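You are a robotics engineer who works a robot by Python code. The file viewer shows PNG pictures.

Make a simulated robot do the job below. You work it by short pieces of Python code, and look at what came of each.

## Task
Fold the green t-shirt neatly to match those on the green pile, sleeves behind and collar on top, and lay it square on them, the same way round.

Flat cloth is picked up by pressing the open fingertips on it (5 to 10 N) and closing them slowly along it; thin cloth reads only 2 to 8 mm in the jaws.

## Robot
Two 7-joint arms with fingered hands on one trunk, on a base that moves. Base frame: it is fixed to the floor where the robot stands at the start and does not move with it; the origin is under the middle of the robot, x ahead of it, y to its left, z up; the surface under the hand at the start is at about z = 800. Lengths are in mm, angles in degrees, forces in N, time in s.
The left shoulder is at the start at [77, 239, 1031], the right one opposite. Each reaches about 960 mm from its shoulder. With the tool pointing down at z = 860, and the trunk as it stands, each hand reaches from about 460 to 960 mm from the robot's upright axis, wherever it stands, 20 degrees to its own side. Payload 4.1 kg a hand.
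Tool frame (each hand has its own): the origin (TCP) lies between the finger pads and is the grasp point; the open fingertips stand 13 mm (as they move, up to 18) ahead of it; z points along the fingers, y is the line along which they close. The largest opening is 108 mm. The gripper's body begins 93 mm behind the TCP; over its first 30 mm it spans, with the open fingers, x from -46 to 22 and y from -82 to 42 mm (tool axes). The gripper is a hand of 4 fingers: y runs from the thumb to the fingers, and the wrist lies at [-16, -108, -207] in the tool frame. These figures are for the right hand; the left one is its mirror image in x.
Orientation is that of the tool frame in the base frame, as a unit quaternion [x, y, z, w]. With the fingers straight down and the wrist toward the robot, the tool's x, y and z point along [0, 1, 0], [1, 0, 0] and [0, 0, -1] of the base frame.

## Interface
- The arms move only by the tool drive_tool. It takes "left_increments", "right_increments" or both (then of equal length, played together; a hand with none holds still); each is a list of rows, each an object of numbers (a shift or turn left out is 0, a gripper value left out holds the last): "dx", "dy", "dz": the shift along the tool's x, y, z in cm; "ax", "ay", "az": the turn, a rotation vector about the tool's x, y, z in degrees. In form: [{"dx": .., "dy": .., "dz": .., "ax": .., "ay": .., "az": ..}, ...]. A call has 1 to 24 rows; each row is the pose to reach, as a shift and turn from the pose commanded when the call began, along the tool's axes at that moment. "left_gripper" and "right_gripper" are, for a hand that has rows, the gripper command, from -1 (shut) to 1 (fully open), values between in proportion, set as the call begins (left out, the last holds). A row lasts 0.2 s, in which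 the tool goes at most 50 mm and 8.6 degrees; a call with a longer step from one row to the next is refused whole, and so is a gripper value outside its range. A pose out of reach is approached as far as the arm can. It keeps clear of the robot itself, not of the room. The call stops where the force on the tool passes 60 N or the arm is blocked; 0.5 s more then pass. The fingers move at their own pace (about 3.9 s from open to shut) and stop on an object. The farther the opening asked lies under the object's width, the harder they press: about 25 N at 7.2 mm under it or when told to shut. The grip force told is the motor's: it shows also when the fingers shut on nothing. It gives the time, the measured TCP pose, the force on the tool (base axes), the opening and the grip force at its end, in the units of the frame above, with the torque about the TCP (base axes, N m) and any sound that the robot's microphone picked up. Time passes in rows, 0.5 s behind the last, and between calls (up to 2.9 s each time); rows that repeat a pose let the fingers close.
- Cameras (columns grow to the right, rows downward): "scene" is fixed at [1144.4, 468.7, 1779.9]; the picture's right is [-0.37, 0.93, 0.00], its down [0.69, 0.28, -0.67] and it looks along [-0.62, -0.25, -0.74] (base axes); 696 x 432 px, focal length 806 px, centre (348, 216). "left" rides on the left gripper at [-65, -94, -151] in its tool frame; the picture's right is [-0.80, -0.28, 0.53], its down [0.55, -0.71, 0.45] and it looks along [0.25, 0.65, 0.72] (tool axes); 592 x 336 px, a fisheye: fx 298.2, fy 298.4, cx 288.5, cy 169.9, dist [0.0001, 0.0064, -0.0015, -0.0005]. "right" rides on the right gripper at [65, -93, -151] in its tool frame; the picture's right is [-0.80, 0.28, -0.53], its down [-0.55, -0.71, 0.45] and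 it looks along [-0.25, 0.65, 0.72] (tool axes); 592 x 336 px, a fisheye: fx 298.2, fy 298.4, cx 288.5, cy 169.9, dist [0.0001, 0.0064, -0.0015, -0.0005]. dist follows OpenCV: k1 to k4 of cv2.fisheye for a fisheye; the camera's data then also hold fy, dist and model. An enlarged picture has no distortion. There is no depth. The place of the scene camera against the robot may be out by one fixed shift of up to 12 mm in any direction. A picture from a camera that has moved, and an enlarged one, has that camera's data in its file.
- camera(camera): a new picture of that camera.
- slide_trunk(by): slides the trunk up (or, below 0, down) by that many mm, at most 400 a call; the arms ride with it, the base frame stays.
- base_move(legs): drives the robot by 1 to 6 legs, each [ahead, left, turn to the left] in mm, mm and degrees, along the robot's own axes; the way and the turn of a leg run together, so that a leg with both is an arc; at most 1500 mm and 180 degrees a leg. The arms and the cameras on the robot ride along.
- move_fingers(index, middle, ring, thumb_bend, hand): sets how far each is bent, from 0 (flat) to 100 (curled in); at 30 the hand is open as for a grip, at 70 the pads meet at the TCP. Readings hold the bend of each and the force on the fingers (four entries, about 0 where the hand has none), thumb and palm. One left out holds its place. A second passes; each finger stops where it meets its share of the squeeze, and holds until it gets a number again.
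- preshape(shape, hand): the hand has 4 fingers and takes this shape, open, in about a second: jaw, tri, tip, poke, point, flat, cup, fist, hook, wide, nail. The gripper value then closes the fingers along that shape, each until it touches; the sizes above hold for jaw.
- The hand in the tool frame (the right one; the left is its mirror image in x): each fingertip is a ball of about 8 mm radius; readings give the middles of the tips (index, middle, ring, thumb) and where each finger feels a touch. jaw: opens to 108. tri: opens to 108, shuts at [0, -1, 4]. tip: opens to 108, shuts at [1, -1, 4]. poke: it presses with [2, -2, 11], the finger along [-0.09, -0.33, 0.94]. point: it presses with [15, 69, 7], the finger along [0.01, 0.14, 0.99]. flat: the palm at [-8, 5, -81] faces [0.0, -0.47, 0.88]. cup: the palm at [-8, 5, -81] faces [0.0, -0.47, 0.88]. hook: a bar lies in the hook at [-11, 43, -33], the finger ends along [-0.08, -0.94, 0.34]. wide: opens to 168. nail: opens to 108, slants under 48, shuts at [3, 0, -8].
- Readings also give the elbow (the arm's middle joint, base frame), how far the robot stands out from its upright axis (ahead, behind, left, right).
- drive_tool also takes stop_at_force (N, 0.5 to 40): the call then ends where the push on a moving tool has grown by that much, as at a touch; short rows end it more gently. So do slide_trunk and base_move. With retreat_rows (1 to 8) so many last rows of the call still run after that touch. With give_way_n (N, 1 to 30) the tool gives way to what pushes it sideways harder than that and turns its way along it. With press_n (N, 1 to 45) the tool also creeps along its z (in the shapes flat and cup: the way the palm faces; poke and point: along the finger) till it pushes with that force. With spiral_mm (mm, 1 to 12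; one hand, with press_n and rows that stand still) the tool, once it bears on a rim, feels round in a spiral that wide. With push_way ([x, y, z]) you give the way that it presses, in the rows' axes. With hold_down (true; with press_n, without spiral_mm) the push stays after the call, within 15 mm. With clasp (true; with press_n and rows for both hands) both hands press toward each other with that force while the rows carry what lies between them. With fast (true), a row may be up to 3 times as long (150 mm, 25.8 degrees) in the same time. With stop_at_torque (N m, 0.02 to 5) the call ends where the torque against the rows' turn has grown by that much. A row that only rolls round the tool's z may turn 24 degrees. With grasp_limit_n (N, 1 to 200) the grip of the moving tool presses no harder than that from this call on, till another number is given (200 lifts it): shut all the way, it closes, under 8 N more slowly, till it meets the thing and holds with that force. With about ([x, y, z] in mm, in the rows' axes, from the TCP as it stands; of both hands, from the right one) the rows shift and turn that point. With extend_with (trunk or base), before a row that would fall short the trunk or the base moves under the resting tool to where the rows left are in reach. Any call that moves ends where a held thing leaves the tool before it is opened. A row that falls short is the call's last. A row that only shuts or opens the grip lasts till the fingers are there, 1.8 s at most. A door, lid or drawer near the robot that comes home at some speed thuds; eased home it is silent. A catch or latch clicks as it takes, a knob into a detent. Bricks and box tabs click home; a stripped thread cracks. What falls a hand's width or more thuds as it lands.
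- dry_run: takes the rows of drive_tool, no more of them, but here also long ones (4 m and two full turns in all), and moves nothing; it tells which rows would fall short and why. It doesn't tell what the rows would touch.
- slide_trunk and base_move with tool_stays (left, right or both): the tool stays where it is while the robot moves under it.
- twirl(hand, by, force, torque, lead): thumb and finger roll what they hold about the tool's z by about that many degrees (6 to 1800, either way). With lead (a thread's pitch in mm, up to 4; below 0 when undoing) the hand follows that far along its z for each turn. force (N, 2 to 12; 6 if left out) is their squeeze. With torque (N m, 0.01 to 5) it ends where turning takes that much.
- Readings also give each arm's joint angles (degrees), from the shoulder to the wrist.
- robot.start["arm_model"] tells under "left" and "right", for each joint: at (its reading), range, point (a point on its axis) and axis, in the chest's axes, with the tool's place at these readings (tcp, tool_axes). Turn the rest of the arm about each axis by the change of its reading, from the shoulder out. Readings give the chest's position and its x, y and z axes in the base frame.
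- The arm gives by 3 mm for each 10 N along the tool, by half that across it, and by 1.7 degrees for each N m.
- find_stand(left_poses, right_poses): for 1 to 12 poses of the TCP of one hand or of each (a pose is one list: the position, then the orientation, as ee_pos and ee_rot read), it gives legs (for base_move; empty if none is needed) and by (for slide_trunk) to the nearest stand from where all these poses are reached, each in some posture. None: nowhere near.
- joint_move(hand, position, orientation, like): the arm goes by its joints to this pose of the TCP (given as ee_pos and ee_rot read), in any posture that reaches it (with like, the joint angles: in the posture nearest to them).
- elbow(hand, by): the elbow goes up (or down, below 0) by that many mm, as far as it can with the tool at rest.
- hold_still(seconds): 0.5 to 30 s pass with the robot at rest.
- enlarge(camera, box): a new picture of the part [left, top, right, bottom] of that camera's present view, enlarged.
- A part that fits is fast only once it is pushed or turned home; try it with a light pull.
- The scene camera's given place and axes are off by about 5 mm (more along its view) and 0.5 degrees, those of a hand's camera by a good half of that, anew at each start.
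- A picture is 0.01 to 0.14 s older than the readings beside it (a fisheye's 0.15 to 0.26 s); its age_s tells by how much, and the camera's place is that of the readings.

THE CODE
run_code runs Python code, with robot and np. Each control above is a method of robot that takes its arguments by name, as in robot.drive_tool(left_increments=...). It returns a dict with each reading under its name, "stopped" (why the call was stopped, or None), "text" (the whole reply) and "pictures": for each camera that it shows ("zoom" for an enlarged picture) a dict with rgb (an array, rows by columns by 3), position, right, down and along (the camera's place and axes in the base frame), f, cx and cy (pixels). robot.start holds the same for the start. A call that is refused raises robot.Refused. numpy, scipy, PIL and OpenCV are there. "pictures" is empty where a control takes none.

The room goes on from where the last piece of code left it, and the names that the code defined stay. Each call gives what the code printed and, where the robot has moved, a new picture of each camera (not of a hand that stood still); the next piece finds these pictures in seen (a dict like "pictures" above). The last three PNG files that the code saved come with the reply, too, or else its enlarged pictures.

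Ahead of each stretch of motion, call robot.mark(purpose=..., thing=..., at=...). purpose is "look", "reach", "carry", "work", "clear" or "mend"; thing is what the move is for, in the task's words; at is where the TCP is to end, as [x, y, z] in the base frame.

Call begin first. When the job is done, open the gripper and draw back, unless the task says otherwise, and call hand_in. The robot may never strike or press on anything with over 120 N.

Request:
begin()

```text
The code runs in /workdir/runs/start0.
t: 0.0
left_ee_pos: [485.2, 469.0, 1073.8]
left_ee_rot: [0.708, 0.706, -0.002, 0.001]
left_wrist_force: [0.0, 0.0, 0.0]
left_moment: [0.0, 0.0, 0.0]
left_finger_gap: 107.5
left_gripper_force: 0.1
left_shape: jaw
left_bend: [30.0, 30.0, 30.0, 30.0]
left_finger forces: [0.0, 0.0, 0.0, 0.0, 0.0, 0.1]
left_fingertips: [[-9.4, 60.9, 4.2], [10.0, 61.9, 4.1], [28.2, 62.2, -0.1], [6.6, -61.1, 2.1]]
left_joint angles: [18.8, 93.2, 22.7, 122.9, 92.6, -92.7, 38.9]
left_elbow: [131.0, 616.0, 1078.0]
right_ee_pos: [558.0, -65.7, 1040.0]
right_ee_rot: [0.707, 0.707, -0.001, -0.001]
right_wrist_force: [0.0, 0.0, 0.0]
right_moment: [0.0, 0.0, 0.0]
right_finger_gap: 107.9
right_gripper_force: 0.1
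right_shape: jaw
right_bend: [30.0, 30.0, 30.0, 30.0]
right_finger forces: [0.0, 0.0, 0.0, 0.0, 0.0, 0.0]
right_fingertips: [[8.9, 60.2, 4.5], [-10.1, 62.0, 3.7], [-27.7, 62.0, -0.3], [-6.9, -61.1, 2.0]]
right_joint angles: [97.8, 52.5, -55.4, 105.6, -103.8, 98.6, -108.7]
right_elbow: [414.0, -405.0, 1172.0]
trunk travel left (down, up): [-536.0, 404.0]
robot x, y, heading: [0.6, -1.4, 0.3]
stands out: [640.0, 290.0, 690.0, 480.0]
chest position: [3.5, 1.5, 1029.5]
chest axes: [[1.0, 0.0, -0.0034], [0.0, 1.0, -0.0014], [0.0034, 0.0014, 1.0]]
at 0 s; pictures: scene, right, left
```

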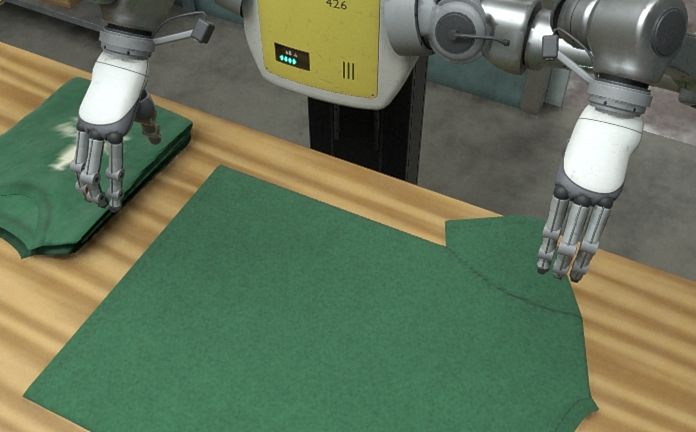

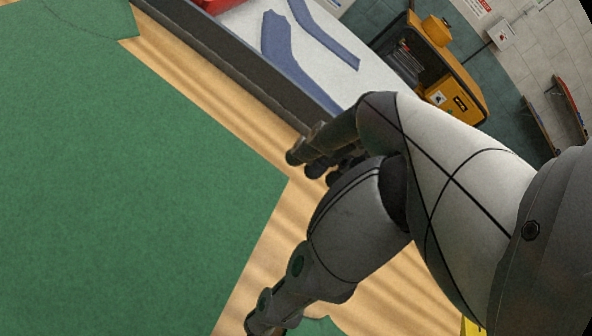

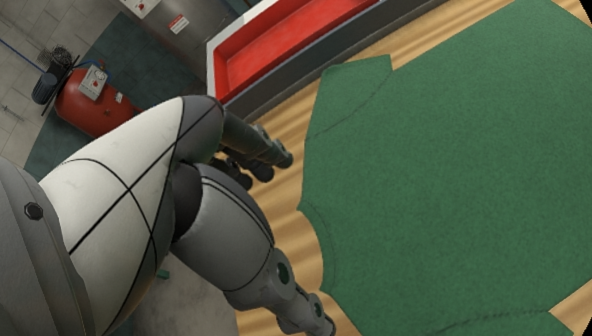

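```python
import numpy as np, cv2, json
from PIL import Image
print(robot.start.keys())
for k,v in robot.start['pictures'].items():
    print(k,{a:(b if a!='rgb' else b.shape) for a,b in v.items()})
print(robot.start['arm_model'])
z=robot.enlarge(camera='scene',box=[0,60,232,270])
print({a:(b if a!='rgb' else b.shape) for a,b in z['pictures']['zoom'].items()})
print(z['text'])
```

```text
dict_keys(['stopped', 'text', 't', 'left_ee_pos', 'left_ee_rot', 'left_wrist_force', 'left_moment', 'left_finger_gap', 'left_gripper_force', 'left_shape', 'left_bend', 'left_finger forces', 'left_fingertips', 'left_joint angles', 'left_elbow', 'right_ee_pos', 'right_ee_rot', 'right_wrist_force', 'right_moment', 'right_finger_gap', 'right_gripper_force', 'right_shape', 'right_bend', 'right_finger forces', 'right_fingertips', 'right_joint angles', 'right_elbow', 'trunk travel left (down, up)', 'robot x, y, heading', 'stands out', 'chest position', 'chest axes', 'pictures', 'arm_model'])
scene {'position': array([1144.4,  468.7, 1779.9]), 'right': array([-0.3736,  0.9276,  0.    ]), 'down': array([ 0.6891,  0.2775, -0.6694]), 'along': array([-0.6209, -0.2501, -0.7429]), 'f': 806.1, 'cx': 348.0, 'cy': 216.0, 'age_s': 0.052, 'rgb': (432, 696, 3)}
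right {'position': array([ 4.6390e+02, -4.0000e-01,  1.1908e+03]), 'right': array([ 0.2827, -0.7968,  0.5341]), 'down': array([-0.7063, -0.5497, -0.4462]), 'along': array([ 0.649 , -0.2511, -0.7182]), 'f': 298.2, 'cx': 288.5, 'cy': 169.9, 'fy': 298.4, 'dist': array([ 0.0001,  0.0064, -0.0015, -0.0005]), 'model': 'fisheye', 'age_s': 0.21, 'rgb': (336, 592, 3)}
left {'position': array([ 391.2,  405.2, 1224.5]), 'right': array([-0.2863, -0.8003, -0.5268]), 'down': array([-0.7041,  0.5487, -0.4509]), 'along': array([ 0.6499,  0.2419, -0.7205]), 'f': 298.2, 'cx': 288.5, 'cy': 169.9, 'fy': 298.4, 'dist': array([ 0.0001,  0.0064, -0.0015, -0.0005]), 'model': 'fisheye', 'age_s': 0.231, 'rgb': (336, 592, 3)}
{'left': {'at': [18.82, 93.24, 22.67, 122.89, 92.57, -92.7, 38.91], 'range': [[-66.0, 170.0], [-23.0, 147.0], [-147.0, 147.0], [2.0, 144.0], [-164.0, 164.0], [-115.0, 115.0], [-172.0, 172.0]], 'point': [[66.5, 164.2, 0.8], [73.6, 237.5, 2.0], [82.5, 351.7, 10.1], [126.9, 614.9, 49.5], [204.0, 573.1, 116.4], [368.7, 482.8, 255.5], [402.0, 482.7, 211.8]], 'axis': [[0.001, -0.9549, -0.2969], [0.9455, -0.0957, 0.3112], [-0.0775, -0.9945, -0.0704], [0.6562, 0.0023, -0.7545], [-0.5881, 0.628, -0.5096], [-0.5016, -0.7775, -0.3792], [-0.606, 0.003, 0.7954]], 'slides': [False, False, False, False, False, False, False], 'tcp': [477.9, 466.0, 49.2], 'tool_axes': [[0.0026, 1.0, -0.0018], [1.0, -0.0026, 0.0053], [0.0053, -0.0018, -1.0]]}, 'right': {'at': [97.76, 52.51, -55.43, 105.64, -103.8, 98.55, -108.68], 'range': [[-66.0, 170.0], [-23.0, 147.0], [-147.0, 147.0], [2.0, 144.0], [-164.0, 164.0], [-115.0, 115.0], [-172.0, 172.0]], 'point': [[66.5, -167.1, 0.3], [88.0, -233.4, 23.8], [180.8, -293.2, 55.8], [409.6, -406.6, 143.0], [454.6, -316.5, 187.9], [441.7, -85.4, 220.7], [475.1, -85.3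, 176.9]], 'axis': [[-0.001, -0.9558, 0.2942], [0.1381, -0.2915, -0.9466], [0.8075, -0.5202, 0.278], [-0.4391, -0.2154, 0.8722], [0.1616, 0.9361, 0.3125], [-0.7535, 0.3215, -0.5735], [0.6062, 0.0021, -0.7953]], 'slides': [False, False, False, False, False, False, False], 'tcp': [551.1, -68.6, 14.3], 'tool_axes': [[-0.0002, 1.0, 0.0025], [1.0, 0.0001, 0.0055], [0.0055, 0.0025, -1.0]]}}
{'position': array([1144.4,  468.7, 1779.9]), 'right': array([-0.3736,  0.9276,  0.    ]), 'down': array([ 0.6891,  0.2775, -0.6694]), 'along': array([-0.6209, -0.2501, -0.7429]), 'f': 1658.3, 'cx': 715.9, 'cy': 320.9, 'age_s': 0.052, 'rgb': (432, 696, 3)}
2.06 times; it has an f, cx and cy of its own
at 0 s; pictures: 002_zoom.png
```

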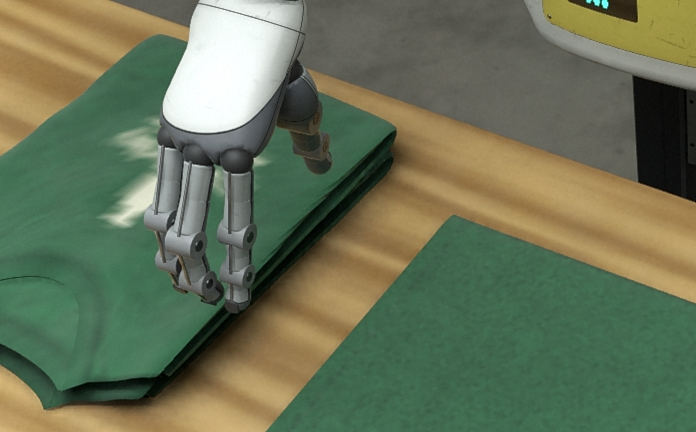

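```python
from scipy.spatial.transform import Rotation as Rot
from PIL import ImageDraw
def proj(c,P):
    P=np.asarray(P,float); d=P-c['position']
    x=d@c['right']; y=d@c['down']; z=d@c['along']
    if c.get('model')=='fisheye':
        r=np.hypot(x,y); th=np.arctan2(r,z); k=c['dist']
        td=th*(1+k[0]*th**2+k[1]*th**4+k[2]*th**6+k[3]*th**8)
        s=td/np.maximum(r,1e-9)
        u=c['f']*x*s+c['cx']; v=c['fy']*y*s+c['cy']
        u=np.where(th>1.45,-1e4,u)
        return np.stack([u,v],-1)
    zz=np.where(z>1,z,1e-3)
    return np.stack([c['f']*x/zz+c['cx'],c['f']*y/zz+c['cy']],-1)
def ray(c,u,v):
    if c.get('model')=='fisheye':
        a=(u-c['cx'])/c['f']; b=(v-c['cy'])/c['fy']; td=np.hypot(a,b); th=td; k=c['dist']
        for _ in range(20):
            th=td/(1+k[0]*th**2+k[1]*th**4+k[2]*th**6+k[3]*th**8)
        s=np.sin(th)/max(td,1e-9)
        d=a*s*c['right']+b*s*c['down']+np.cos(th)*c['along']
    else:
        d=(u-c['cx'])/c['f']*c['right']+(v-c['cy'])/c['f']*c['down']+c['along']
    return d/np.linalg.norm(d)
def onz(c,u,v,z=800):
    d=ray(c,u,v); return c['position']+d*(z-c['position'][2])/d[2]
def tri(obs):
    A=np.zeros((3,3));b=np.zeros(3)
    for c,u,v in obs:
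        d=ray(c,u,v);M=np.eye(3)-np.outer(d,d);A+=M;b+=M@c['position']
    p=np.linalg.solve(A,b)
    return p,[np.round(proj(c,p)-[u,v],1) for c,u,v in obs]
def top(c,z=800,xr=(200,1200),yr=(-800,800),s=1.5,grid=100,name=None):
    # picture up = +x, picture left = +y
    xs=np.arange(xr[1],xr[0],-s); ys=np.arange(yr[1],yr[0],-s)
    Y,X=np.meshgrid(ys,xs); P=np.stack([X,Y,np.full_like(X,z,dtype=float)],-1)
    uv=proj(c,P).astype(np.float32)
    im=cv2.remap(np.ascontiguousarray(c['rgb']),uv[...,0],uv[...,1],cv2.INTER_CUBIC)
    if grid:
        ov=im.copy()
        for x in range(int(np.ceil(xr[0]/grid)*grid),xr[1]+1,grid):
            r=int(round((xr[1]-x)/s)); cv2.line(ov,(0,r),(im.shape[1],r),(255,255,255),1)
        for y in range(int(np.ceil(yr[0]/grid)*grid),yr[1]+1,grid):
            q=int(round((yr[1]-y)/s)); cv2.line(ov,(q,0),(q,im.shape[0]),(255,255,255),1)
        im=cv2.addWeighted(im,0.75,ov,0.25,0)
        for x in range(int(np.ceil(xr[0]/grid)*grid),xr[1]+1,grid):
            r=int(round((xr[1]-x)/s)); cv2.putText(im,str(x),(2,r-2),0,0.4,(255,255,0),1)
        for y in range(int(np.ceil(yr[0]/grid)*grid),yr[1]+1,grid):
            q=int(round((yr[1]-y)/s)); cv2.putText(im,str(y),(q+2,12),0,0.4,(255,255,0),1)
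    if name: Image.fromarray(im).save(name)
    return im
S0=robot.start['pictures']
for k in S0: top(S0[k],name=f'top_{k}.png')
```

```text
at 0 s; pictures: top_scene.png, top_right.png, top_left.png
```

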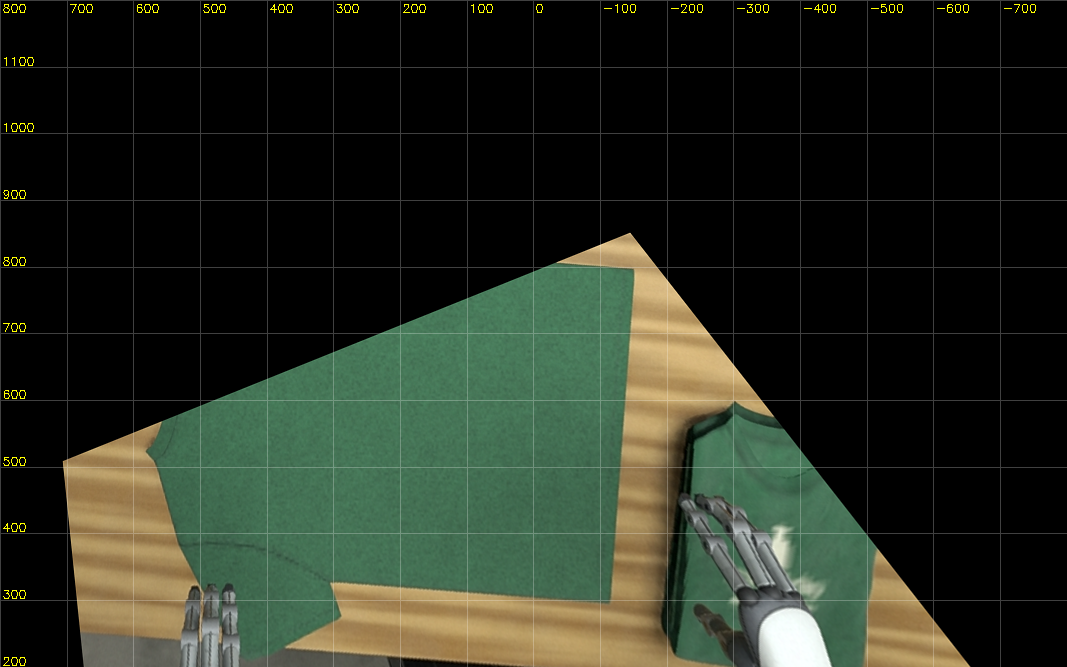

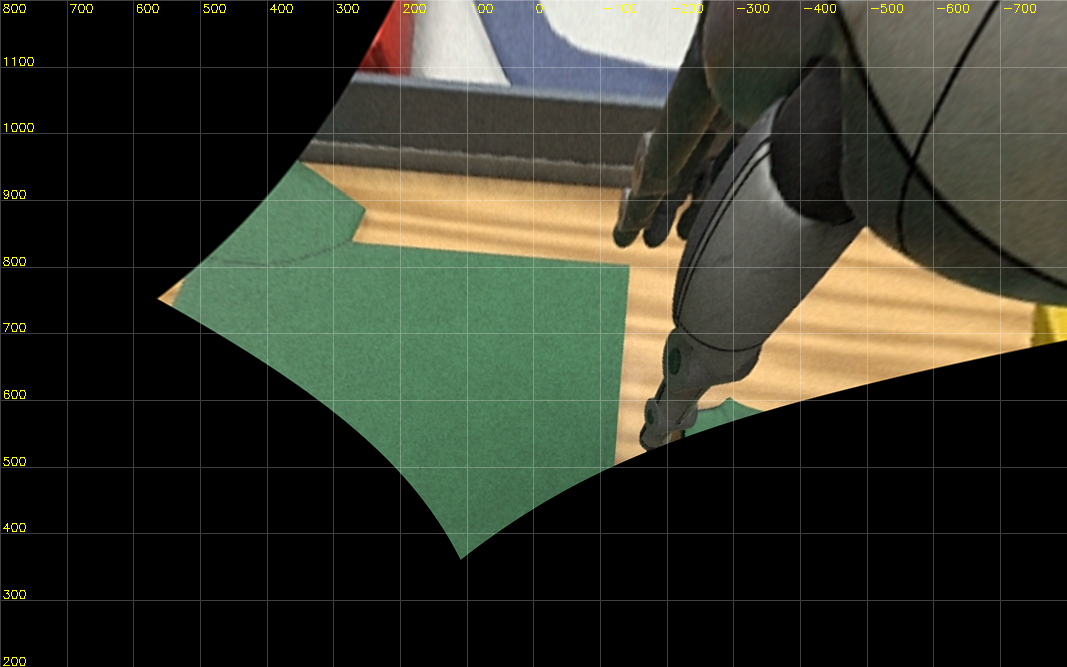

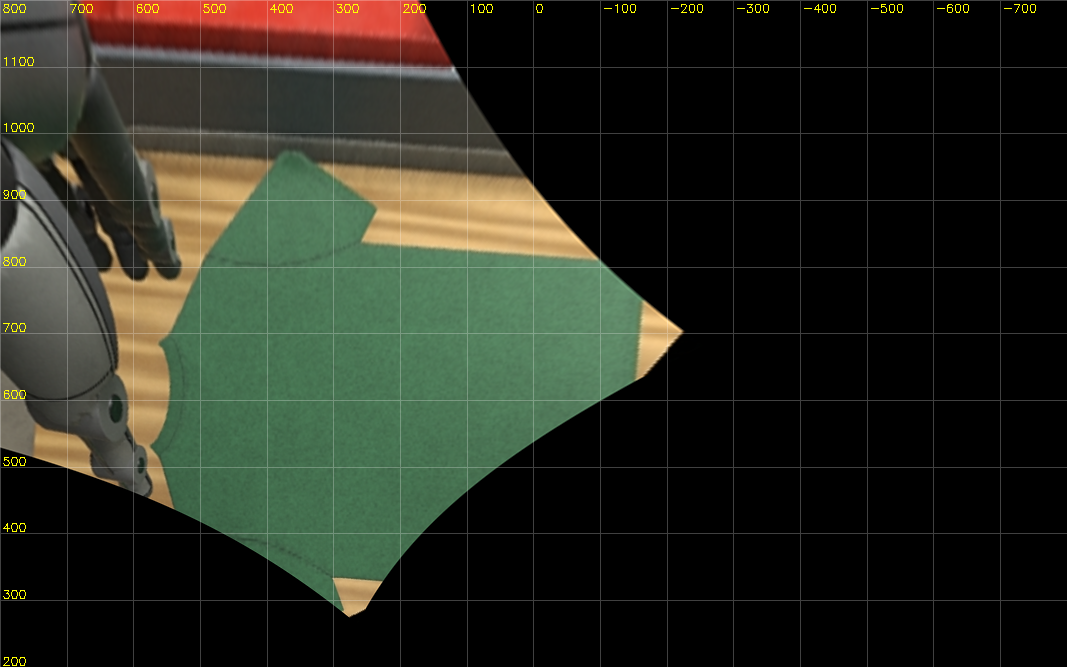

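```python
def zoom(cam,box,name=None):
    z=robot.enlarge(camera=cam,box=box)['pictures']['zoom']
    if name: Image.fromarray(z['rgb']).save(name)
    return z
Z1=zoom('scene',[0,180,130,270],'z1.png')
Z2=zoom('scene',[110,100,226,172],'z2.png')
Z3=zoom('scene',[0,65,130,150],'z3.png')
```

```text
at 0 s; pictures: z1.png, z2.png, z3.png
```

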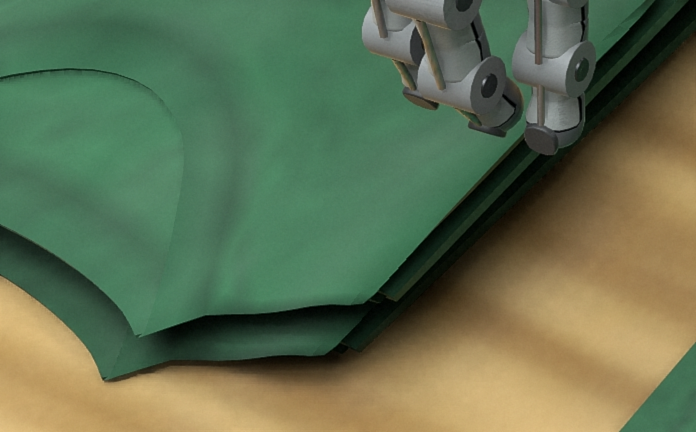

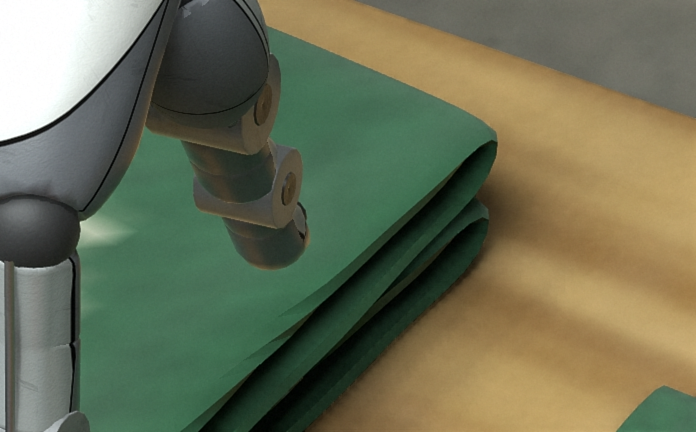

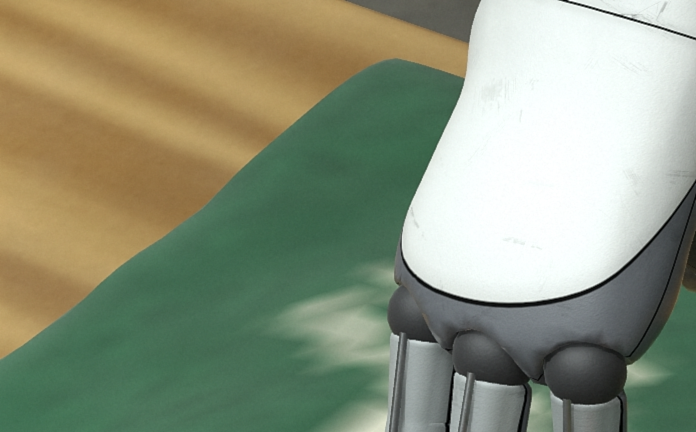

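```python
np.set_printoptions(precision=1,suppress=True)
pts={'neck_top':(Z1,138,336),'neck_bot':(Z1,105,380),'sh_top':(Z1,368,302),'sh_bot':(Z1,330,354),'hem_top':(Z1,395,301),'hem_bot':(Z1,358,351),
'foldL_top':(Z2,497,138),'foldL_top_low':(Z2,478,195),'foldL_bot':(Z2,488,215),'foldL_bot_low':(Z2,470,270),'foldR_top':(Z3,395,59),'R_edge1':(Z3,200,211),'R_edge2':(Z3,0,358)}
for k,(c,u,v) in pts.items():
    print(k,[onz(c,u,v,z)[:2] for z in (800,815,830,845,860)])
sc=S0['scene']
for k,(u,v) in {'hemN':(220,165),'hemF':(24,396),'pitN':(446,246),'cuffNin':(445,221),'neckN':(598,408),'shN':(582,318)}.items(): print(k,onz(sc,u,v,802))
Z4=zoom('scene',[430,190,630,330],'z4.png')
Z5=zoom('right',[270,280,370,336],'z5.png')
Z6=zoom('left',[290,30,420,150],'z6.png')
```

```text
neck_top [array([ 580.4, -301. ]), array([ 589. , -289.3]), array([ 597.6, -277.5]), array([ 606.3, -265.7]), array([ 614.9, -253.9])]
neck_bot [array([ 599.7, -299.5]), array([ 608.1, -287.7]), array([ 616.4, -276. ]), array([ 624.7, -264.2]), array([ 633.1, -252.5])]
sh_top [array([ 539.8, -239.5]), array([ 549.1, -228.6]), array([ 558.3, -217.8]), array([ 567.6, -207. ]), array([ 576.8, -196.1])]
sh_bot [array([ 563.2, -238.1]), array([ 572.1, -227.2]), array([ 581. , -216.4]), array([ 589.9, -205.6]), array([ 598.8, -194.8])]
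hem_top [array([ 536.1, -231.4]), array([ 545.4, -220.7]), array([ 554.7, -210. ]), array([ 564.1, -199.3]), array([ 573.4, -188.6])]
hem_bot [array([ 558.7, -230.3]), array([ 567.7, -219.6]), array([ 576.7, -208.9]), array([ 585.6, -198.2]), array([ 594.6, -187.5])]
foldL_top [array([ 219.2, -209.4]), array([ 233.4, -199. ]), array([ 247.6, -188.7]), array([ 261.7, -178.3]), array([ 275.9, -167.9])]
foldL_top_low [array([ 244., -202.]), array([ 257.8, -191.8]), array([ 271.6, -181.5]), array([ 285.4, -171.2]), array([ 299.2, -161. ])]
foldL_bot [array([ 250.7, -194.8]), array([ 264.4, -184.7]), array([ 278.1, -174.5]), array([ 291.8, -164.4]), array([ 305.4, -154.2])]
foldL_bot_low [array([ 273.9, -187.9]), array([ 287.2, -177.8]), array([ 300.5, -167.8]), array([ 313.9, -157.7]), array([ 327.2, -147.7])]
foldR_top [array([ 183.8, -483. ]), array([ 198.5, -468.4]), array([ 213.2, -453.9]), array([ 227.9, -439.3]), array([ 242.6, -424.7])]
R_edge1 [array([ 285.6, -497.6]), array([ 298.7, -482.8]), array([ 311.9, -468. ]), array([ 325. , -453.2]), array([ 338.2, -438.5])]
R_edge2 [array([ 378.4, -514.5]), array([ 390.1, -499.4]), array([ 401.8, -484.4]), array([ 413.5, -469.3]), array([ 425.3, -454.3])]
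hemN [ 299.6 -110.5  802. ]
hemF [ 797.2 -146.   802. ]
pitN [328.4 306.9 802. ]
cuffNin [278.4 289.7 802. ]
neckN [523.8 581.1 802. ]
shN [385.6 532.8 802. ]
at 0 s; pictures: z4.png, z5.png, z6.png
```

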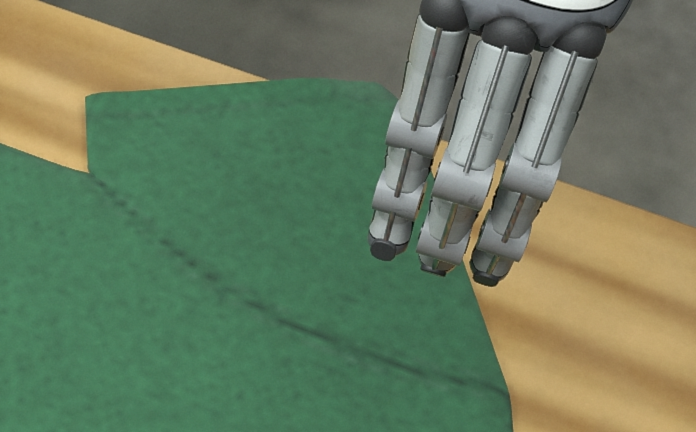

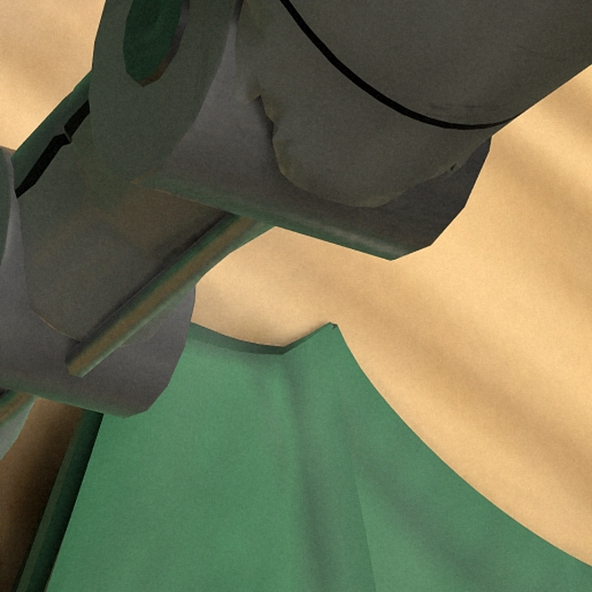

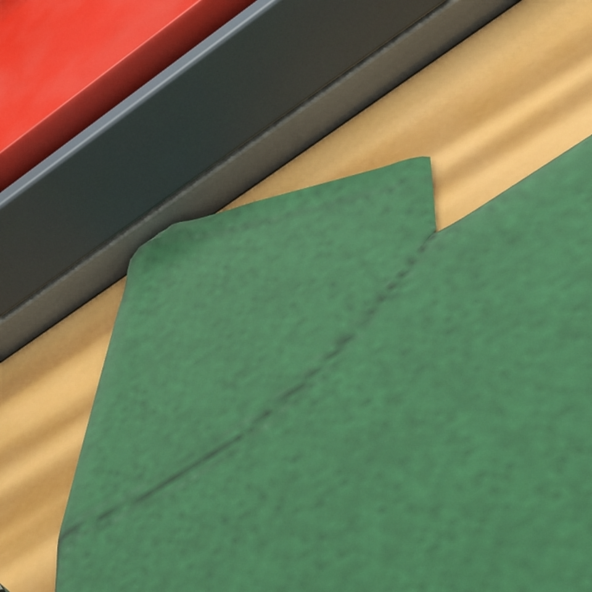

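```python
print('neck top',tri([(Z1,138,336),(Z5,333,324)]))
print('neck bot',tri([(Z1,105,380),(Z5,337,324)]))
print('hemF',tri([(sc,24,396),(S0['right'],288.5,177)]))
print('pitN',tri([(Z4,89,173),(S0['left'],549,310)]))
print('neckN',tri([(sc,598,408),(S0['left'],321,289)]))
print('pitF',tri([(Z6,437,232),(S0['right'],117,39)]))
for k,(c,u,v) in {'pitF':(Z6,437,232),'cuffFin':(Z6,430,157),'cuffF_edge':(Z6,215,214),'cuffF_out':(Z6,150,235),'sleeveF_top_edge':(Z6,127,275),'shF':(Z6,60,540),'tabF1':(Z6,0,362),'tabF2':(Z6,520,0),
  'pitN':(Z4,89,173),'cuffNin':(Z4,86,96),'cuffN_edge':(Z4,268,80),'shN':(Z4,510,395),'sleeveN_top':(Z4,465,265),'tabN1':(Z4,5,0),'tabN2':(Z4,696,228),'tabN3':(Z2,330,0),'tabN4':(Z2,696,118),'tabN5':(sc,0,43)}.items(): print(k,onz(c,u,v,801))
Z7=zoom('left',[270,180,370,310],'z7.png')
Z8=zoom('right',[230,130,330,230],'z8.png')
Z9=zoom('right',[20,0,160,70],'z9.png')
```

```text
neck top (array([ 595.6, -278.3,  825.3]), [array([5.7, 4.3]), array([8.1, 2.3])])
neck bot (array([ 603.1, -293.6,  805.4]), [array([3.3, 2.6]), array([4.5, 1.4])])
hemF (array([ 798.6, -141.6,  806.1]), [array([1.1, 0.5]), array([0.9, 0.2])])
pitN (array([335.5, 305.8, 811.5]), [array([-4.9, -2.8]), array([-1.9,  1.1])])
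neckN (array([527.8, 575.6, 804.6]), [array([-4.2,  0.2]), array([-2.8,  2.1])])
pitF (array([826.1, 263.5, 813.6]), [array([-3.6, -4.7]), array([-0.8,  1.3])])
pitF [835.3 259.7 801. ]
cuffFin [882.5 235.4 801. ]
cuffF_edge [951.2 329.4 801. ]
cuffF_out [972.4 363.6 801. ]
sleeveF_top_edge [955.4 387.1 801. ]
shF [811.5 491.3 801. ]
tabF1 [962.5 475.3 801. ]
tabF2 [940.2 149.1 801. ]
pitN [327.7 306.9 801. ]
cuffNin [277.7 289.7 801. ]
cuffN_edge [230.8 375.8 801. ]
shN [384.6 533.6 801. ]
sleeveN_top [314.9 497.8 801. ]
tabN1 [227.1 227.8 801. ]
tabN2 [248.2 600.8 801. ]
tabN3 [ 182.6 -289.2  801. ]
tabN4 [ 189.4 -156.9  801. ]
tabN5 [ 152.  -691.3  801. ]
at 0 s; pictures: z7.png, z8.png, z9.png
```

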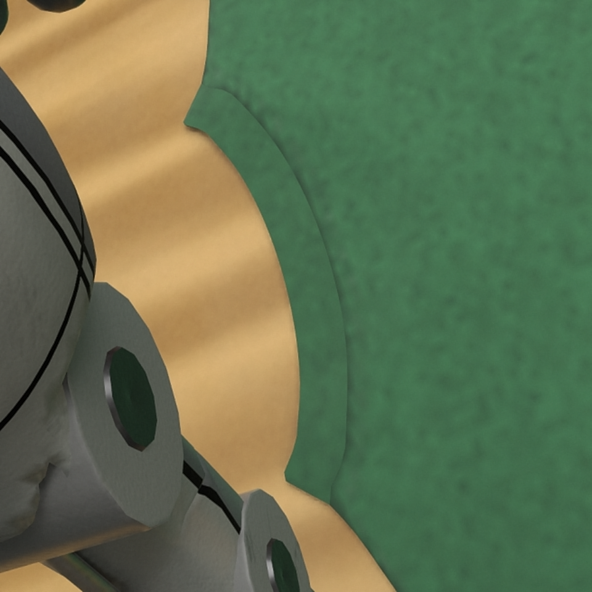

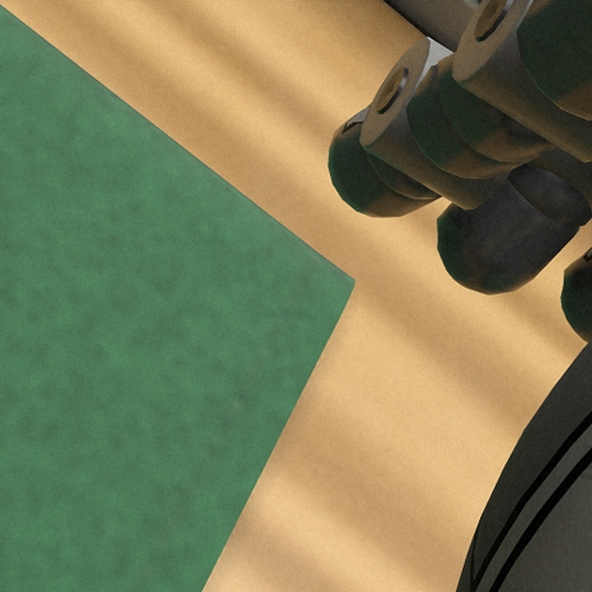

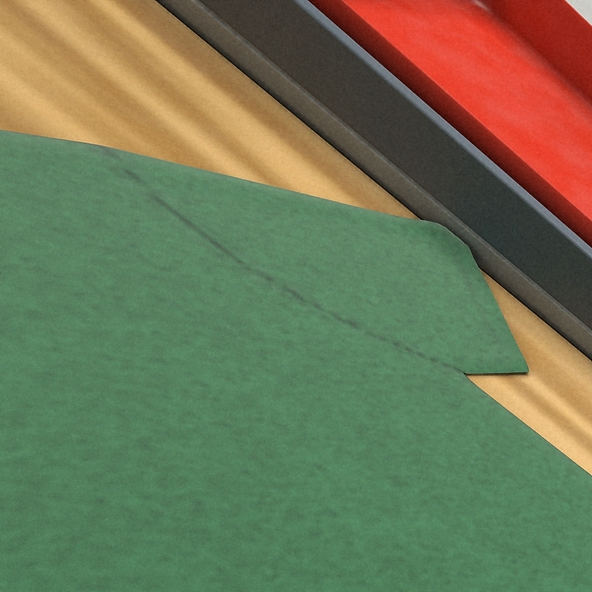

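```python
def tips(r,h):
    R=Rot.from_quat(r[h+'_ee_rot']).as_matrix(); return np.array(r[h+'_ee_pos'])+np.array(r[h+'_fingertips'])@R.T
def overlay(c,P,name,rad=8):
    im=np.ascontiguousarray(c['rgb']).copy()
    for p in P:
        uv=proj(c,p); d=np.linalg.norm(p-c['position'])
        cv2.circle(im,(int(round(uv[0])),int(round(uv[1]))),max(2,int(rad*c['f']/d)),(255,0,0),1)
    Image.fromarray(im).save(name)
za=zoom('scene',[60,110,220,220]); overlay(za,tips(robot.start,'right'),'za.png')
zb=zoom('scene',[500,215,620,295]); overlay(zb,tips(robot.start,'left'),'zb.png')
overlay(Z8,tips(robot.start,'right'),'zc.png')
for k,(c,u,v) in {'neckF':(Z7,184,124),'neckN':(Z7,286,480),'hemF':(Z8,355,282),'pitF':(Z9,466,374),'cuffFin':(Z9,528,373),'shF':(Z9,103,146),'cuffFedge':(Z9,483,270),'topFedge':(Z9,418,219)}.items(): print(k,onz(c,u,v,801),onz(c,u,v,806))
```

```text
neckF [682.1 562.6 801. ] [678.7 560.8 806. ]
neckN [528.9 574.8 801. ] [527.3 572.8 806. ]
hemF [ 801.8 -144.9  801. ] [ 797.5 -143.   806. ]
pitF [839.2 270.3 801. ] [834.4 266.8 806. ]
cuffFin [882.1 248.6 801. ] [876.8 245.4 806. ]
shF [819.  503.9 801. ] [814.5 497.5 806. ]
cuffFedge [956.6 343.5 801. ] [950.3 339.1 806. ]
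topFedge [958.8 403.6 801. ] [952.5 398.5 806. ]
at 0 s; pictures: za.png, zb.png, zc.png
```

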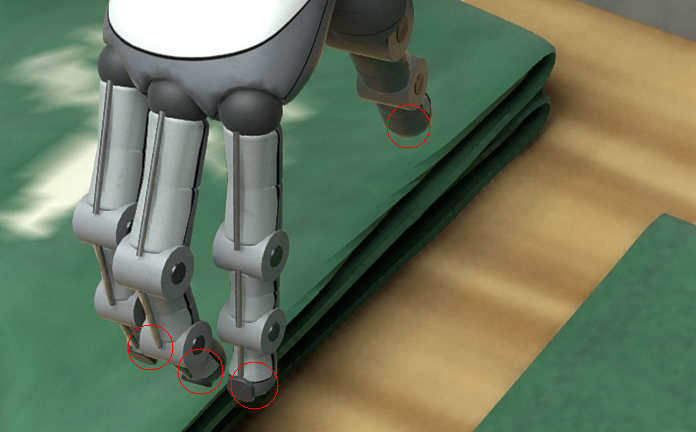

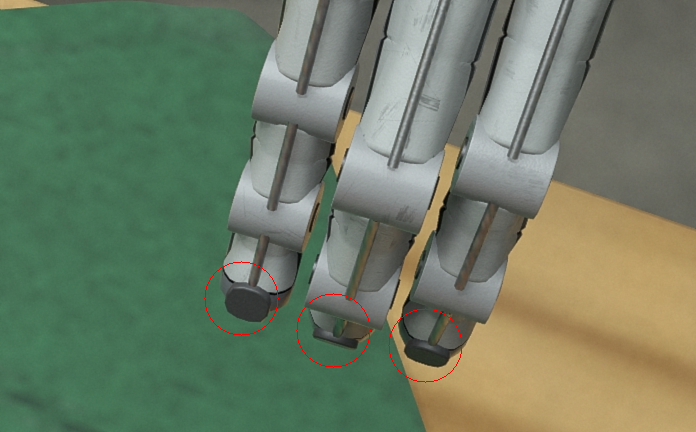

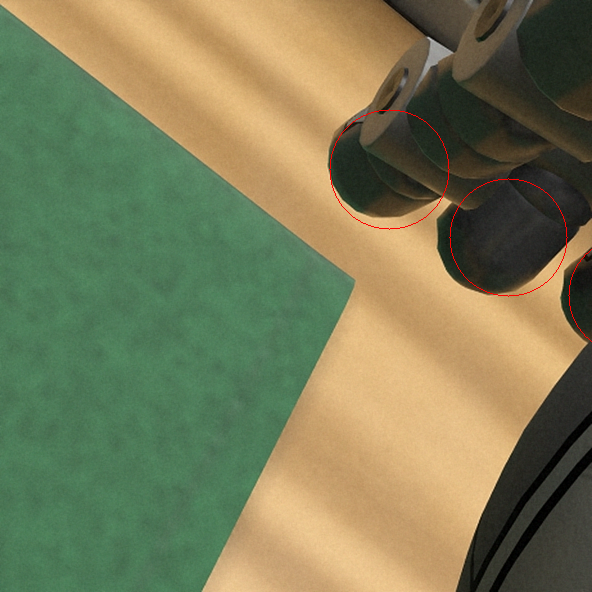

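```python
from scipy.optimize import least_squares
AM=robot.start['arm_model']
def fk(h,q,full=False):
    m=AM[h]; R=np.eye(3); t=np.zeros(3); pts=[]
    for i in range(7):
        a=np.array(m['axis'][i]);a/=np.linalg.norm(a);p=np.array(m['point'][i])
        pts.append(R@p+t)
        Ri=Rot.from_rotvec(a*np.radians(q[i]-m['at'][i])).as_matrix()
        t=R@(p-Ri@p)+t; R=R@Ri
    P=R@np.array(m['tcp'])+t; T=R@np.array(m['tool_axes']).T
    return (P,T,np.array(pts)) if full else (P,T)
def Rz(d): return Rot.from_euler('z',d,degrees=True).as_matrix()
R0=np.array([[0,1,0],[1,0,0],[0,0,-1.]]).T
def ori(yaw=0,tilt=0,roll=0):
    # tilt>0: fingers point toward the fingers' side (outward); roll about tool y
    return Rz(yaw)@R0@Rot.from_euler('x',-tilt,degrees=True).as_matrix()@Rot.from_euler('y',roll,degrees=True).as_matrix()
def ik(h,P,T,base,q0,cz=1029.5):
    Rb=Rz(base[2]); Pc=Rb.T@(np.array(P)-[base[0],base[1],cz])-[3,2,0]; Tc=Rb.T@T
    rg=np.array(AM[h]['range']); q0=np.clip(q0,rg[:,0]+3.1,rg[:,1]-3.1)
    def f(q):
        p,t=fk(h,q); return np.r_[p-Pc,Rot.from_matrix(Tc.T@t).as_rotvec()*300,(q-q0)*0.02]
    s=least_squares(f,q0,bounds=(rg[:,0]+3,rg[:,1]-3),max_nfev=60)
    return s.x,np.linalg.norm(s.fun[:6])
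TH=-4.4
O=np.array([549.5,-126.5,0]); Wv=Rz(TH)@[1,0,0]; Uv=Rz(TH)@[0,1,0]
def S(w,u,z): return O+w*Wv+u*Uv+[0,0,z]
def toS(p): d=np.array(p,float)-O; return np.array([d@Wv,d@Uv,d[2]])
print(ori(0,20)[:,2],toS([0,0,0]))
def test(h,poses,bw,bu,bh=0,cz=1029.5,q=None):
    b=S(bw,bu,0); q=np.array(AM[h]['at']) if q is None else q
    for (w,u,z,yaw,tilt) in poses:
        q,e=ik(h,S(w,u,z),ori(TH+yaw,tilt),(b[0],b[1],TH+bh),q,cz)
        print(h,(w,u,z,yaw,tilt),'err %.0f'%e,np.round(q),np.round(fk(h,q,True)[2][3]))
    return q
test('left',[(150,490,950,0,0),(325,490,812,0,0),(139,490,970,0,15),(-45,490,820,0,30)],-557,250)
test('right',[(100,25,950,0,0),(225,25,812,0,0),(139,25,880,0,15),(60,25,820,0,30)],-557,250)
test('left',[(-200,490,950,0,0),(-325,490,812,0,0),(-139,490,970,0,-15),(45,490,820,0,-30)],-770,250)
test('right',[(-200,25,950,0,0),(-225,25,812,0,0),(-139,25,880,0,-15),(-60,25,820,0,-30)],-770,250)
def pose(p,T): return list(map(float,p))+list(map(float,Rot.from_matrix(T).as_quat()))
print(robot.find_stand(left_poses=[pose(S(330,490,812),ori(TH)),pose(S(-45,490,820),ori(TH,30))],right_poses=[pose(S(225,25,812),ori(TH)),pose(S(60,25,820),ori(TH,30))]))
```

```text
[ 0.3  0.  -0.9] [-557.6   84.     0. ]
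left (150, 490, 950, 0, 0) err 0 [  61.   48.  -31.  107.   50. -100.   50.] [394. 448. -70.]
left (325, 490, 812, 0, 0) err 0 [ 68.  31. -44.  56.  45. -68.  32.] [445. 338. -75.]
left (139, 490, 970, 0, 15) err 0 [ 54.  50. -29. 118.  38. -94.  53.] [370. 470. -95.]
left (-45, 490, 820, 0, 30) err 38 [ 13. -20.   1. 141. -17. -85. -14.] [ 171.  103. -344.]
right (100, 25, 950, 0, 0) err 0 [  81.   67.  -58.   98. -108.   79. -131.] [ 352. -508.   76.]
right (225, 25, 812, 0, 0) err 0 [  73.   52.  -62.   71. -116.   63. -142.] [ 408. -447.   -2.]
right (139, 25, 880, 0, 15) err 0 [  70.   66.  -56.  105. -130.   67. -121.] [ 347. -519.   23.]
right (60, 25, 820, 0, 30) err 0 [  45.   66.  -42.  130. -161.   73. -108.] [ 287. -553.  -76.]
left (-200, 490, 950, 0, 0) err 0 [  53.   56.  -25.  134.   59. -109.   66.] [343. 505. -76.]
left (-325, 490, 812, 0, 0) err 73 [  25.   40.  -20.  141.   35. -112.   52.] [ 253.  463. -252.]
left (-139, 490, 970, 0, -15) err 0 [  65.   52.  -30.  110.   70. -112.   57.] [391. 464. -30.]
left (45, 490, 820, 0, -30) err 5 [ 88.  23. -73.  21.  88. -83.  15.] [472. 244.  22.]
right (-200, 25, 950, 0, 0) err 0 [  80.   75.  -56.  114. -106.   81. -121.] [ 312. -539.   89.]
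right (-225, 25, 812, 0, 0) err 0 [  67.   73.  -61.  123. -122.   74. -111.] [ 309. -549.   28.]
right (-139, 25, 880, 0, -15) err 0 [  75.   63.  -58.   92. -102.   84. -135.] [ 368. -498.   39.]
right (-60, 25, 820, 0, -30) err 0 [  77.   46.  -61.   56.  -99.   88. -156.] [ 430. -409.    3.]
{'stopped': None, 'text': 'legs: [[225.0, 0.0, 0.0]]\nby: 100.0', 'legs': [[225.0, 0.0, 0.0]], 'by': 100.0, 'pictures': {}}
at 0 s; pictures: scene
```

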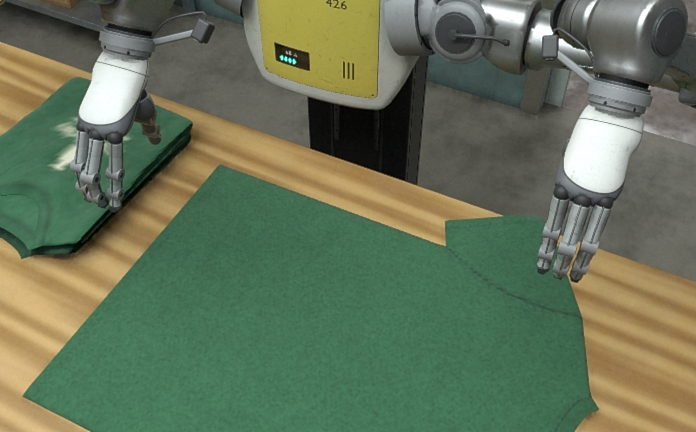

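```python
def rng(h,lat,z,tilt,cz,yaw=0):
    out=[]
    q0,_=ik(h,[680,lat,z+80],ori(yaw,0),(0,0,0),np.array(AM[h]['at']),cz)
    for d in (-1,1):
        q=q0; last=None
        for x in np.arange(680,680+d*500,d*20):
            q,e=ik(h,[x,lat,z],ori(yaw,tilt),(0,0,0),q,cz)
            if e>3: break
            last=(x,int(fk(h,q,True)[2][3][2]+cz))
        out.append(last)
    return out
for cz in (1030,1130,1230,1330):
    for tilt in (-25,0,25):
        print(cz,tilt,rng('left',240,815,tilt,cz))
```

```text
1030 -25 [(np.int64(460), 898), (np.int64(820), 1008)]
1030 0 [(np.int64(540), 854), (np.int64(920), 998)]
1030 25 [(np.int64(560), 740), (np.int64(1000), 994)]
1130 -25 [(np.int64(440), 900), (np.int64(820), 1072)]
1130 0 [(np.int64(460), 755), (np.int64(900), 1027)]
1130 25 [(np.int64(480), 871), (np.int64(980), 1027)]
1230 -25 [(np.int64(360), 914), (np.int64(800), 1124)]
1230 0 [(np.int64(380), 862), (np.int64(880), 1081)]
1230 25 [(np.int64(200), 1080), (np.int64(920), 1027)]
1330 -25 [(np.int64(200), 1063), (np.int64(760), 1156)]
1330 0 [(np.int64(200), 1106), (np.int64(840), 1131)]
1330 25 [(np.int64(220), 1110), (np.int64(880), 1151)]
at 0 s; pictures: none, as the robot has not moved
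```

```python
from scipy.spatial.transform import Slerp
last=robot.start
def show(r,keys=('ee_pos','wrist_force','finger_gap','gripper_force','finger forces','fingertips','joint angles','elbow')):
    print('t',r['t'],'stopped',r['stopped'],'base',r['robot x, y, heading'],'chest z',r['chest position'][2])
    for h in ('left','right'):
        T=Rot.from_quat(r[h+'_ee_rot']).as_matrix()
        print(h,'S',toS(r[h+'_ee_pos']),'z-axis',np.round(T[:,2],3).tolist(),'yaw %.1f'%np.degrees(np.arctan2(-T[0,0],T[1,0])))
        print('   ',{k:r[h+'_'+k] for k in keys})
def cur(h): return np.array(last[h+'_ee_pos'],float),Rot.from_quat(last[h+'_ee_rot']).as_matrix()
def rows(start,poses):
    p0,T0=start; out=[]
    for p,T in poses:
        d=T0.T@(np.array(p)-p0)/10; a=Rot.from_matrix(T0.T@T).as_rotvec(degrees=True)
        out.append(dict(dx=float(d[0]),dy=float(d[1]),dz=float(d[2]),ax=float(a[0]),ay=float(a[1]),az=float(a[2])))
    return out
def ease(n,k=1.0):
    t=np.arange(1,n+1)/n; return k*(0.5-0.5*np.cos(np.pi*t))+(1-k)*t
def bez(ctrl,t):
    c=[np.array(p,float) for p in ctrl]
    while len(c)>1: c=[(1-t)*a+t*b for a,b in zip(c[:-1],c[1:])]
    return c[0]
def path(start,via,T1,n,k=1.0):
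    p0,T0=start; sl=Slerp([0,1],Rot.from_matrix([T0,T1]))
    ts=np.linspace(0,1,200); P=np.array([bez([p0]+list(via),t) for t in ts]); s=np.r_[0,np.cumsum(np.linalg.norm(np.diff(P,axis=0),axis=1))]+ts*1e-6
    return [(bez([p0]+list(via),np.interp(e*s[-1],s,ts)),sl(min(e,1.0)).as_matrix()) for e in ease(n,k)]
def args(L,R):
    a={}
    if L is not None: a['left_increments']=rows(cur('left'),L)
    if R is not None: a['right_increments']=rows(cur('right'),R)
    return a
def dry(L=None,R=None): print(robot.dry_run(**args(L,R))['text'])
def drive(L=None,R=None,gl=None,gr=None,quiet=False,**kw):
    global last
    a=args(L,R)
    if gl is not None: a['left_gripper']=gl
    if gr is not None: a['right_gripper']=gr
    last=robot.drive_tool(**a,**kw)
    if not quiet: show(last)
    return last
def G(gap): return float(np.clip(-1+2*gap/108,-1,1))
robot.mark(purpose='reach',thing='far side of the green t-shirt',at=[float(v) for v in S(325,495,810)])
last=robot.slide_trunk(by=100)
P1={k:robot.camera(camera=k)['pictures'][k] for k in ('scene','right')}
last=robot.base_move(legs=[[10,168,-4.7]]); show(last); print(last['text'])
```

```text
t 3.8 stopped None base [16.3, 166.1, -4.7] chest z 1129.9
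left S [ -64.5  716.9 1173.9] z-axis [-0.003, -0.006, -1.0] yaw -4.9
    {'ee_pos': [540.2, 593.2, 1173.9], 'wrist_force': [2.0, 0.5, -0.9], 'finger_gap': 107.5, 'gripper_force': 0.0, 'finger forces': [0.0, 0.0, 0.0, 0.0, 0.0, 0.0], 'fingertips': [[-9.4, 60.9, 4.2], [10.0, 61.9, 4.1], [28.2, 62.2, -0.1], [6.6, -61.1, 2.1]], 'joint angles': [18.9, 93.1, 22.7, 123.0, 92.6, -92.8, 39.0], 'elbow': [199.0, 770.0, 1178.0]}
right S [   4.4  181.8 1140. ] z-axis [-0.001, -0.001, -1.0] yaw -4.8
    {'ee_pos': [567.8, 54.4, 1140.0], 'wrist_force': [-0.9, 1.2, 0.6], 'finger_gap': 107.9, 'gripper_force': 0.0, 'finger forces': [0.0, 0.0, 0.1, 0.1, 0.0, 0.0], 'fingertips': [[8.9, 60.2, 4.5], [-10.1, 62.0, 3.7], [-27.7, 62.0, -0.3], [-6.9, -61.1, 2.0]], 'joint angles': [97.8, 52.6, -55.5, 105.7, -103.8, 98.6, -108.7], 'elbow': [395.0, -271.0, 1272.0]}
t: 3.8
left_ee_pos: [540.2, 593.2, 1173.9]
left_ee_rot: [0.737, 0.676, -0.003, 0.001]
left_wrist_force: [2.0, 0.5, -0.9]
left_moment: [0.16, 0.17, -0.08]
left_finger_gap: 107.5
left_gripper_force: 0.0
left_shape: jaw
left_bend: [30.0, 30.0, 30.0, 30.0]
left_finger forces: [0.0, 0.0, 0.0, 0.0, 0.0, 0.0]
left_fingertips: [[-9.4, 60.9, 4.2], [10.0, 61.9, 4.1], [28.2, 62.2, -0.1], [6.6, -61.1, 2.1]]
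left_joint angles: [18.9, 93.1, 22.7, 123.0, 92.6, -92.8, 39.0]
left_elbow: [199.0, 770.0, 1178.0]
right_ee_pos: [567.8, 54.4, 1140.0]
right_ee_rot: [0.736, 0.677, -0.001, 0.0]
right_wrist_force: [-0.9, 1.2, 0.6]
right_moment: [-0.23, -0.03, -0.13]
right_finger_gap: 107.9
right_gripper_force: 0.0
right_shape: jaw
right_bend: [30.0, 30.0, 30.0, 30.0]
right_finger forces: [0.0, 0.0, 0.1, 0.1, 0.0, 0.0]
right_fingertips: [[8.9, 60.2, 4.5], [-10.1, 62.0, 3.7], [-27.7, 62.0, -0.3], [-6.9, -61.1, 2.0]]
right_joint angles: [97.8, 52.6, -55.5, 105.7, -103.8, 98.6, -108.7]
right_elbow: [395.0, -271.0, 1272.0]
trunk travel left (down, up): [-637.0, 303.0]
robot x, y, heading: [16.3, 166.1, -4.7]
stands out: [640.0, 290.0, 690.0, 480.0]
chest position: [21.2, 168.2, 1129.9]
chest axes: [[0.9965, -0.0841, -0.0033], [0.0841, 0.9965, -0.0013], [0.0034, 0.001, 1.0]]
at 4 s; pictures: scene, right, left
```

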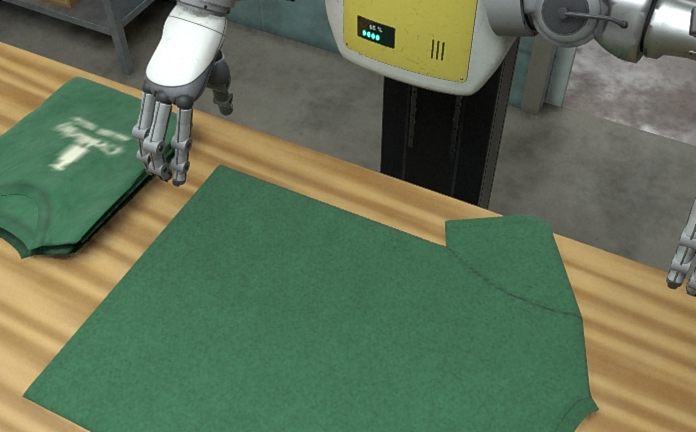

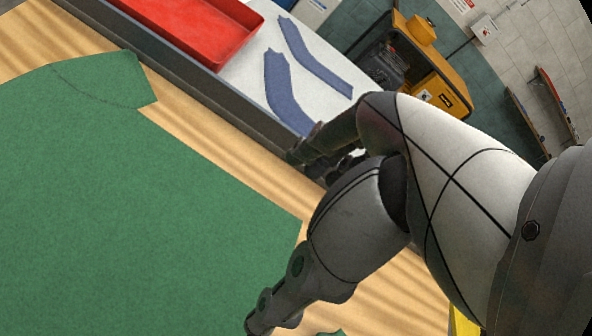

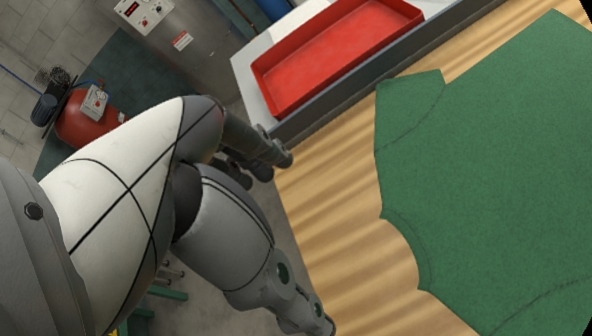

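```python
def topS(c,z=802,wr=(-450,450),ur=(-480,800),s=1.25,grid=50,name=None,marks=(),O_=None,th=None):
    O_=O if O_ is None else O_; th=TH if th is None else th
    Wv_=Rz(th)@[1,0,0]; Uv_=Rz(th)@[0,1,0]
    ws=np.arange(wr[1],wr[0],-s); us=np.arange(ur[1],ur[0],-s)
    U,W=np.meshgrid(us,ws); P=O_+W[...,None]*Wv_+U[...,None]*Uv_+np.array([0,0,z])
    uv=proj(c,P).astype(np.float32)
    im=cv2.remap(np.ascontiguousarray(c['rgb']),uv[...,0],uv[...,1],cv2.INTER_CUBIC)
    ov=im.copy()
    px=lambda w,u:(int(round((ur[1]-u)/s)),int(round((wr[1]-w)/s)))
    if grid:
        for w in range(int(np.ceil(wr[0]/grid)*grid),wr[1]+1,grid): cv2.line(ov,(0,px(w,0)[1]),(im.shape[1],px(w,0)[1]),(255,255,255),1)
        for u in range(int(np.ceil(ur[0]/grid)*grid),ur[1]+1,grid): cv2.line(ov,(px(0,u)[0],0),(px(0,u)[0],im.shape[0]),(255,255,255),1)
        im=cv2.addWeighted(im,0.85,ov,0.15,0)
        for w in range(int(np.ceil(wr[0]/grid)*grid),wr[1]+1,grid): cv2.putText(im,str(w),(2,px(w,0)[1]-2),0,0.35,(255,255,0),1)
        for u in range(int(np.ceil(ur[0]/grid)*grid),ur[1]+1,grid): cv2.putText(im,str(u),(px(0,u)[0]+2,10),0,0.35,(255,255,0),1)
    for m in marks:
        if len(m)==2: cv2.circle(im,px(*m),3,(255,0,0),1)
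        else: cv2.line(im,px(*m[:2]),px(*m[2:]),(255,0,0),1)
    if name: Image.fromarray(im).save(name)
    return im
P2=dict(seen)
ZP=zoom('scene',[0,60,200,270])
ZPa=zoom('scene',[0,170,130,270]); ZPb=zoom('scene',[0,65,160,180])
_=topS(P2['left'],name='a.png',ur=(-100,800))
_=topS(P2['right'],name='b.png')
_=topS(ZP,z=838,O_=np.array([420,-330,0.]),th=-7,wr=(-250,250),ur=(-220,220),s=0.6,name='c.png')
```

```text
at 4 s; pictures: a.png, b.png, c.png
```

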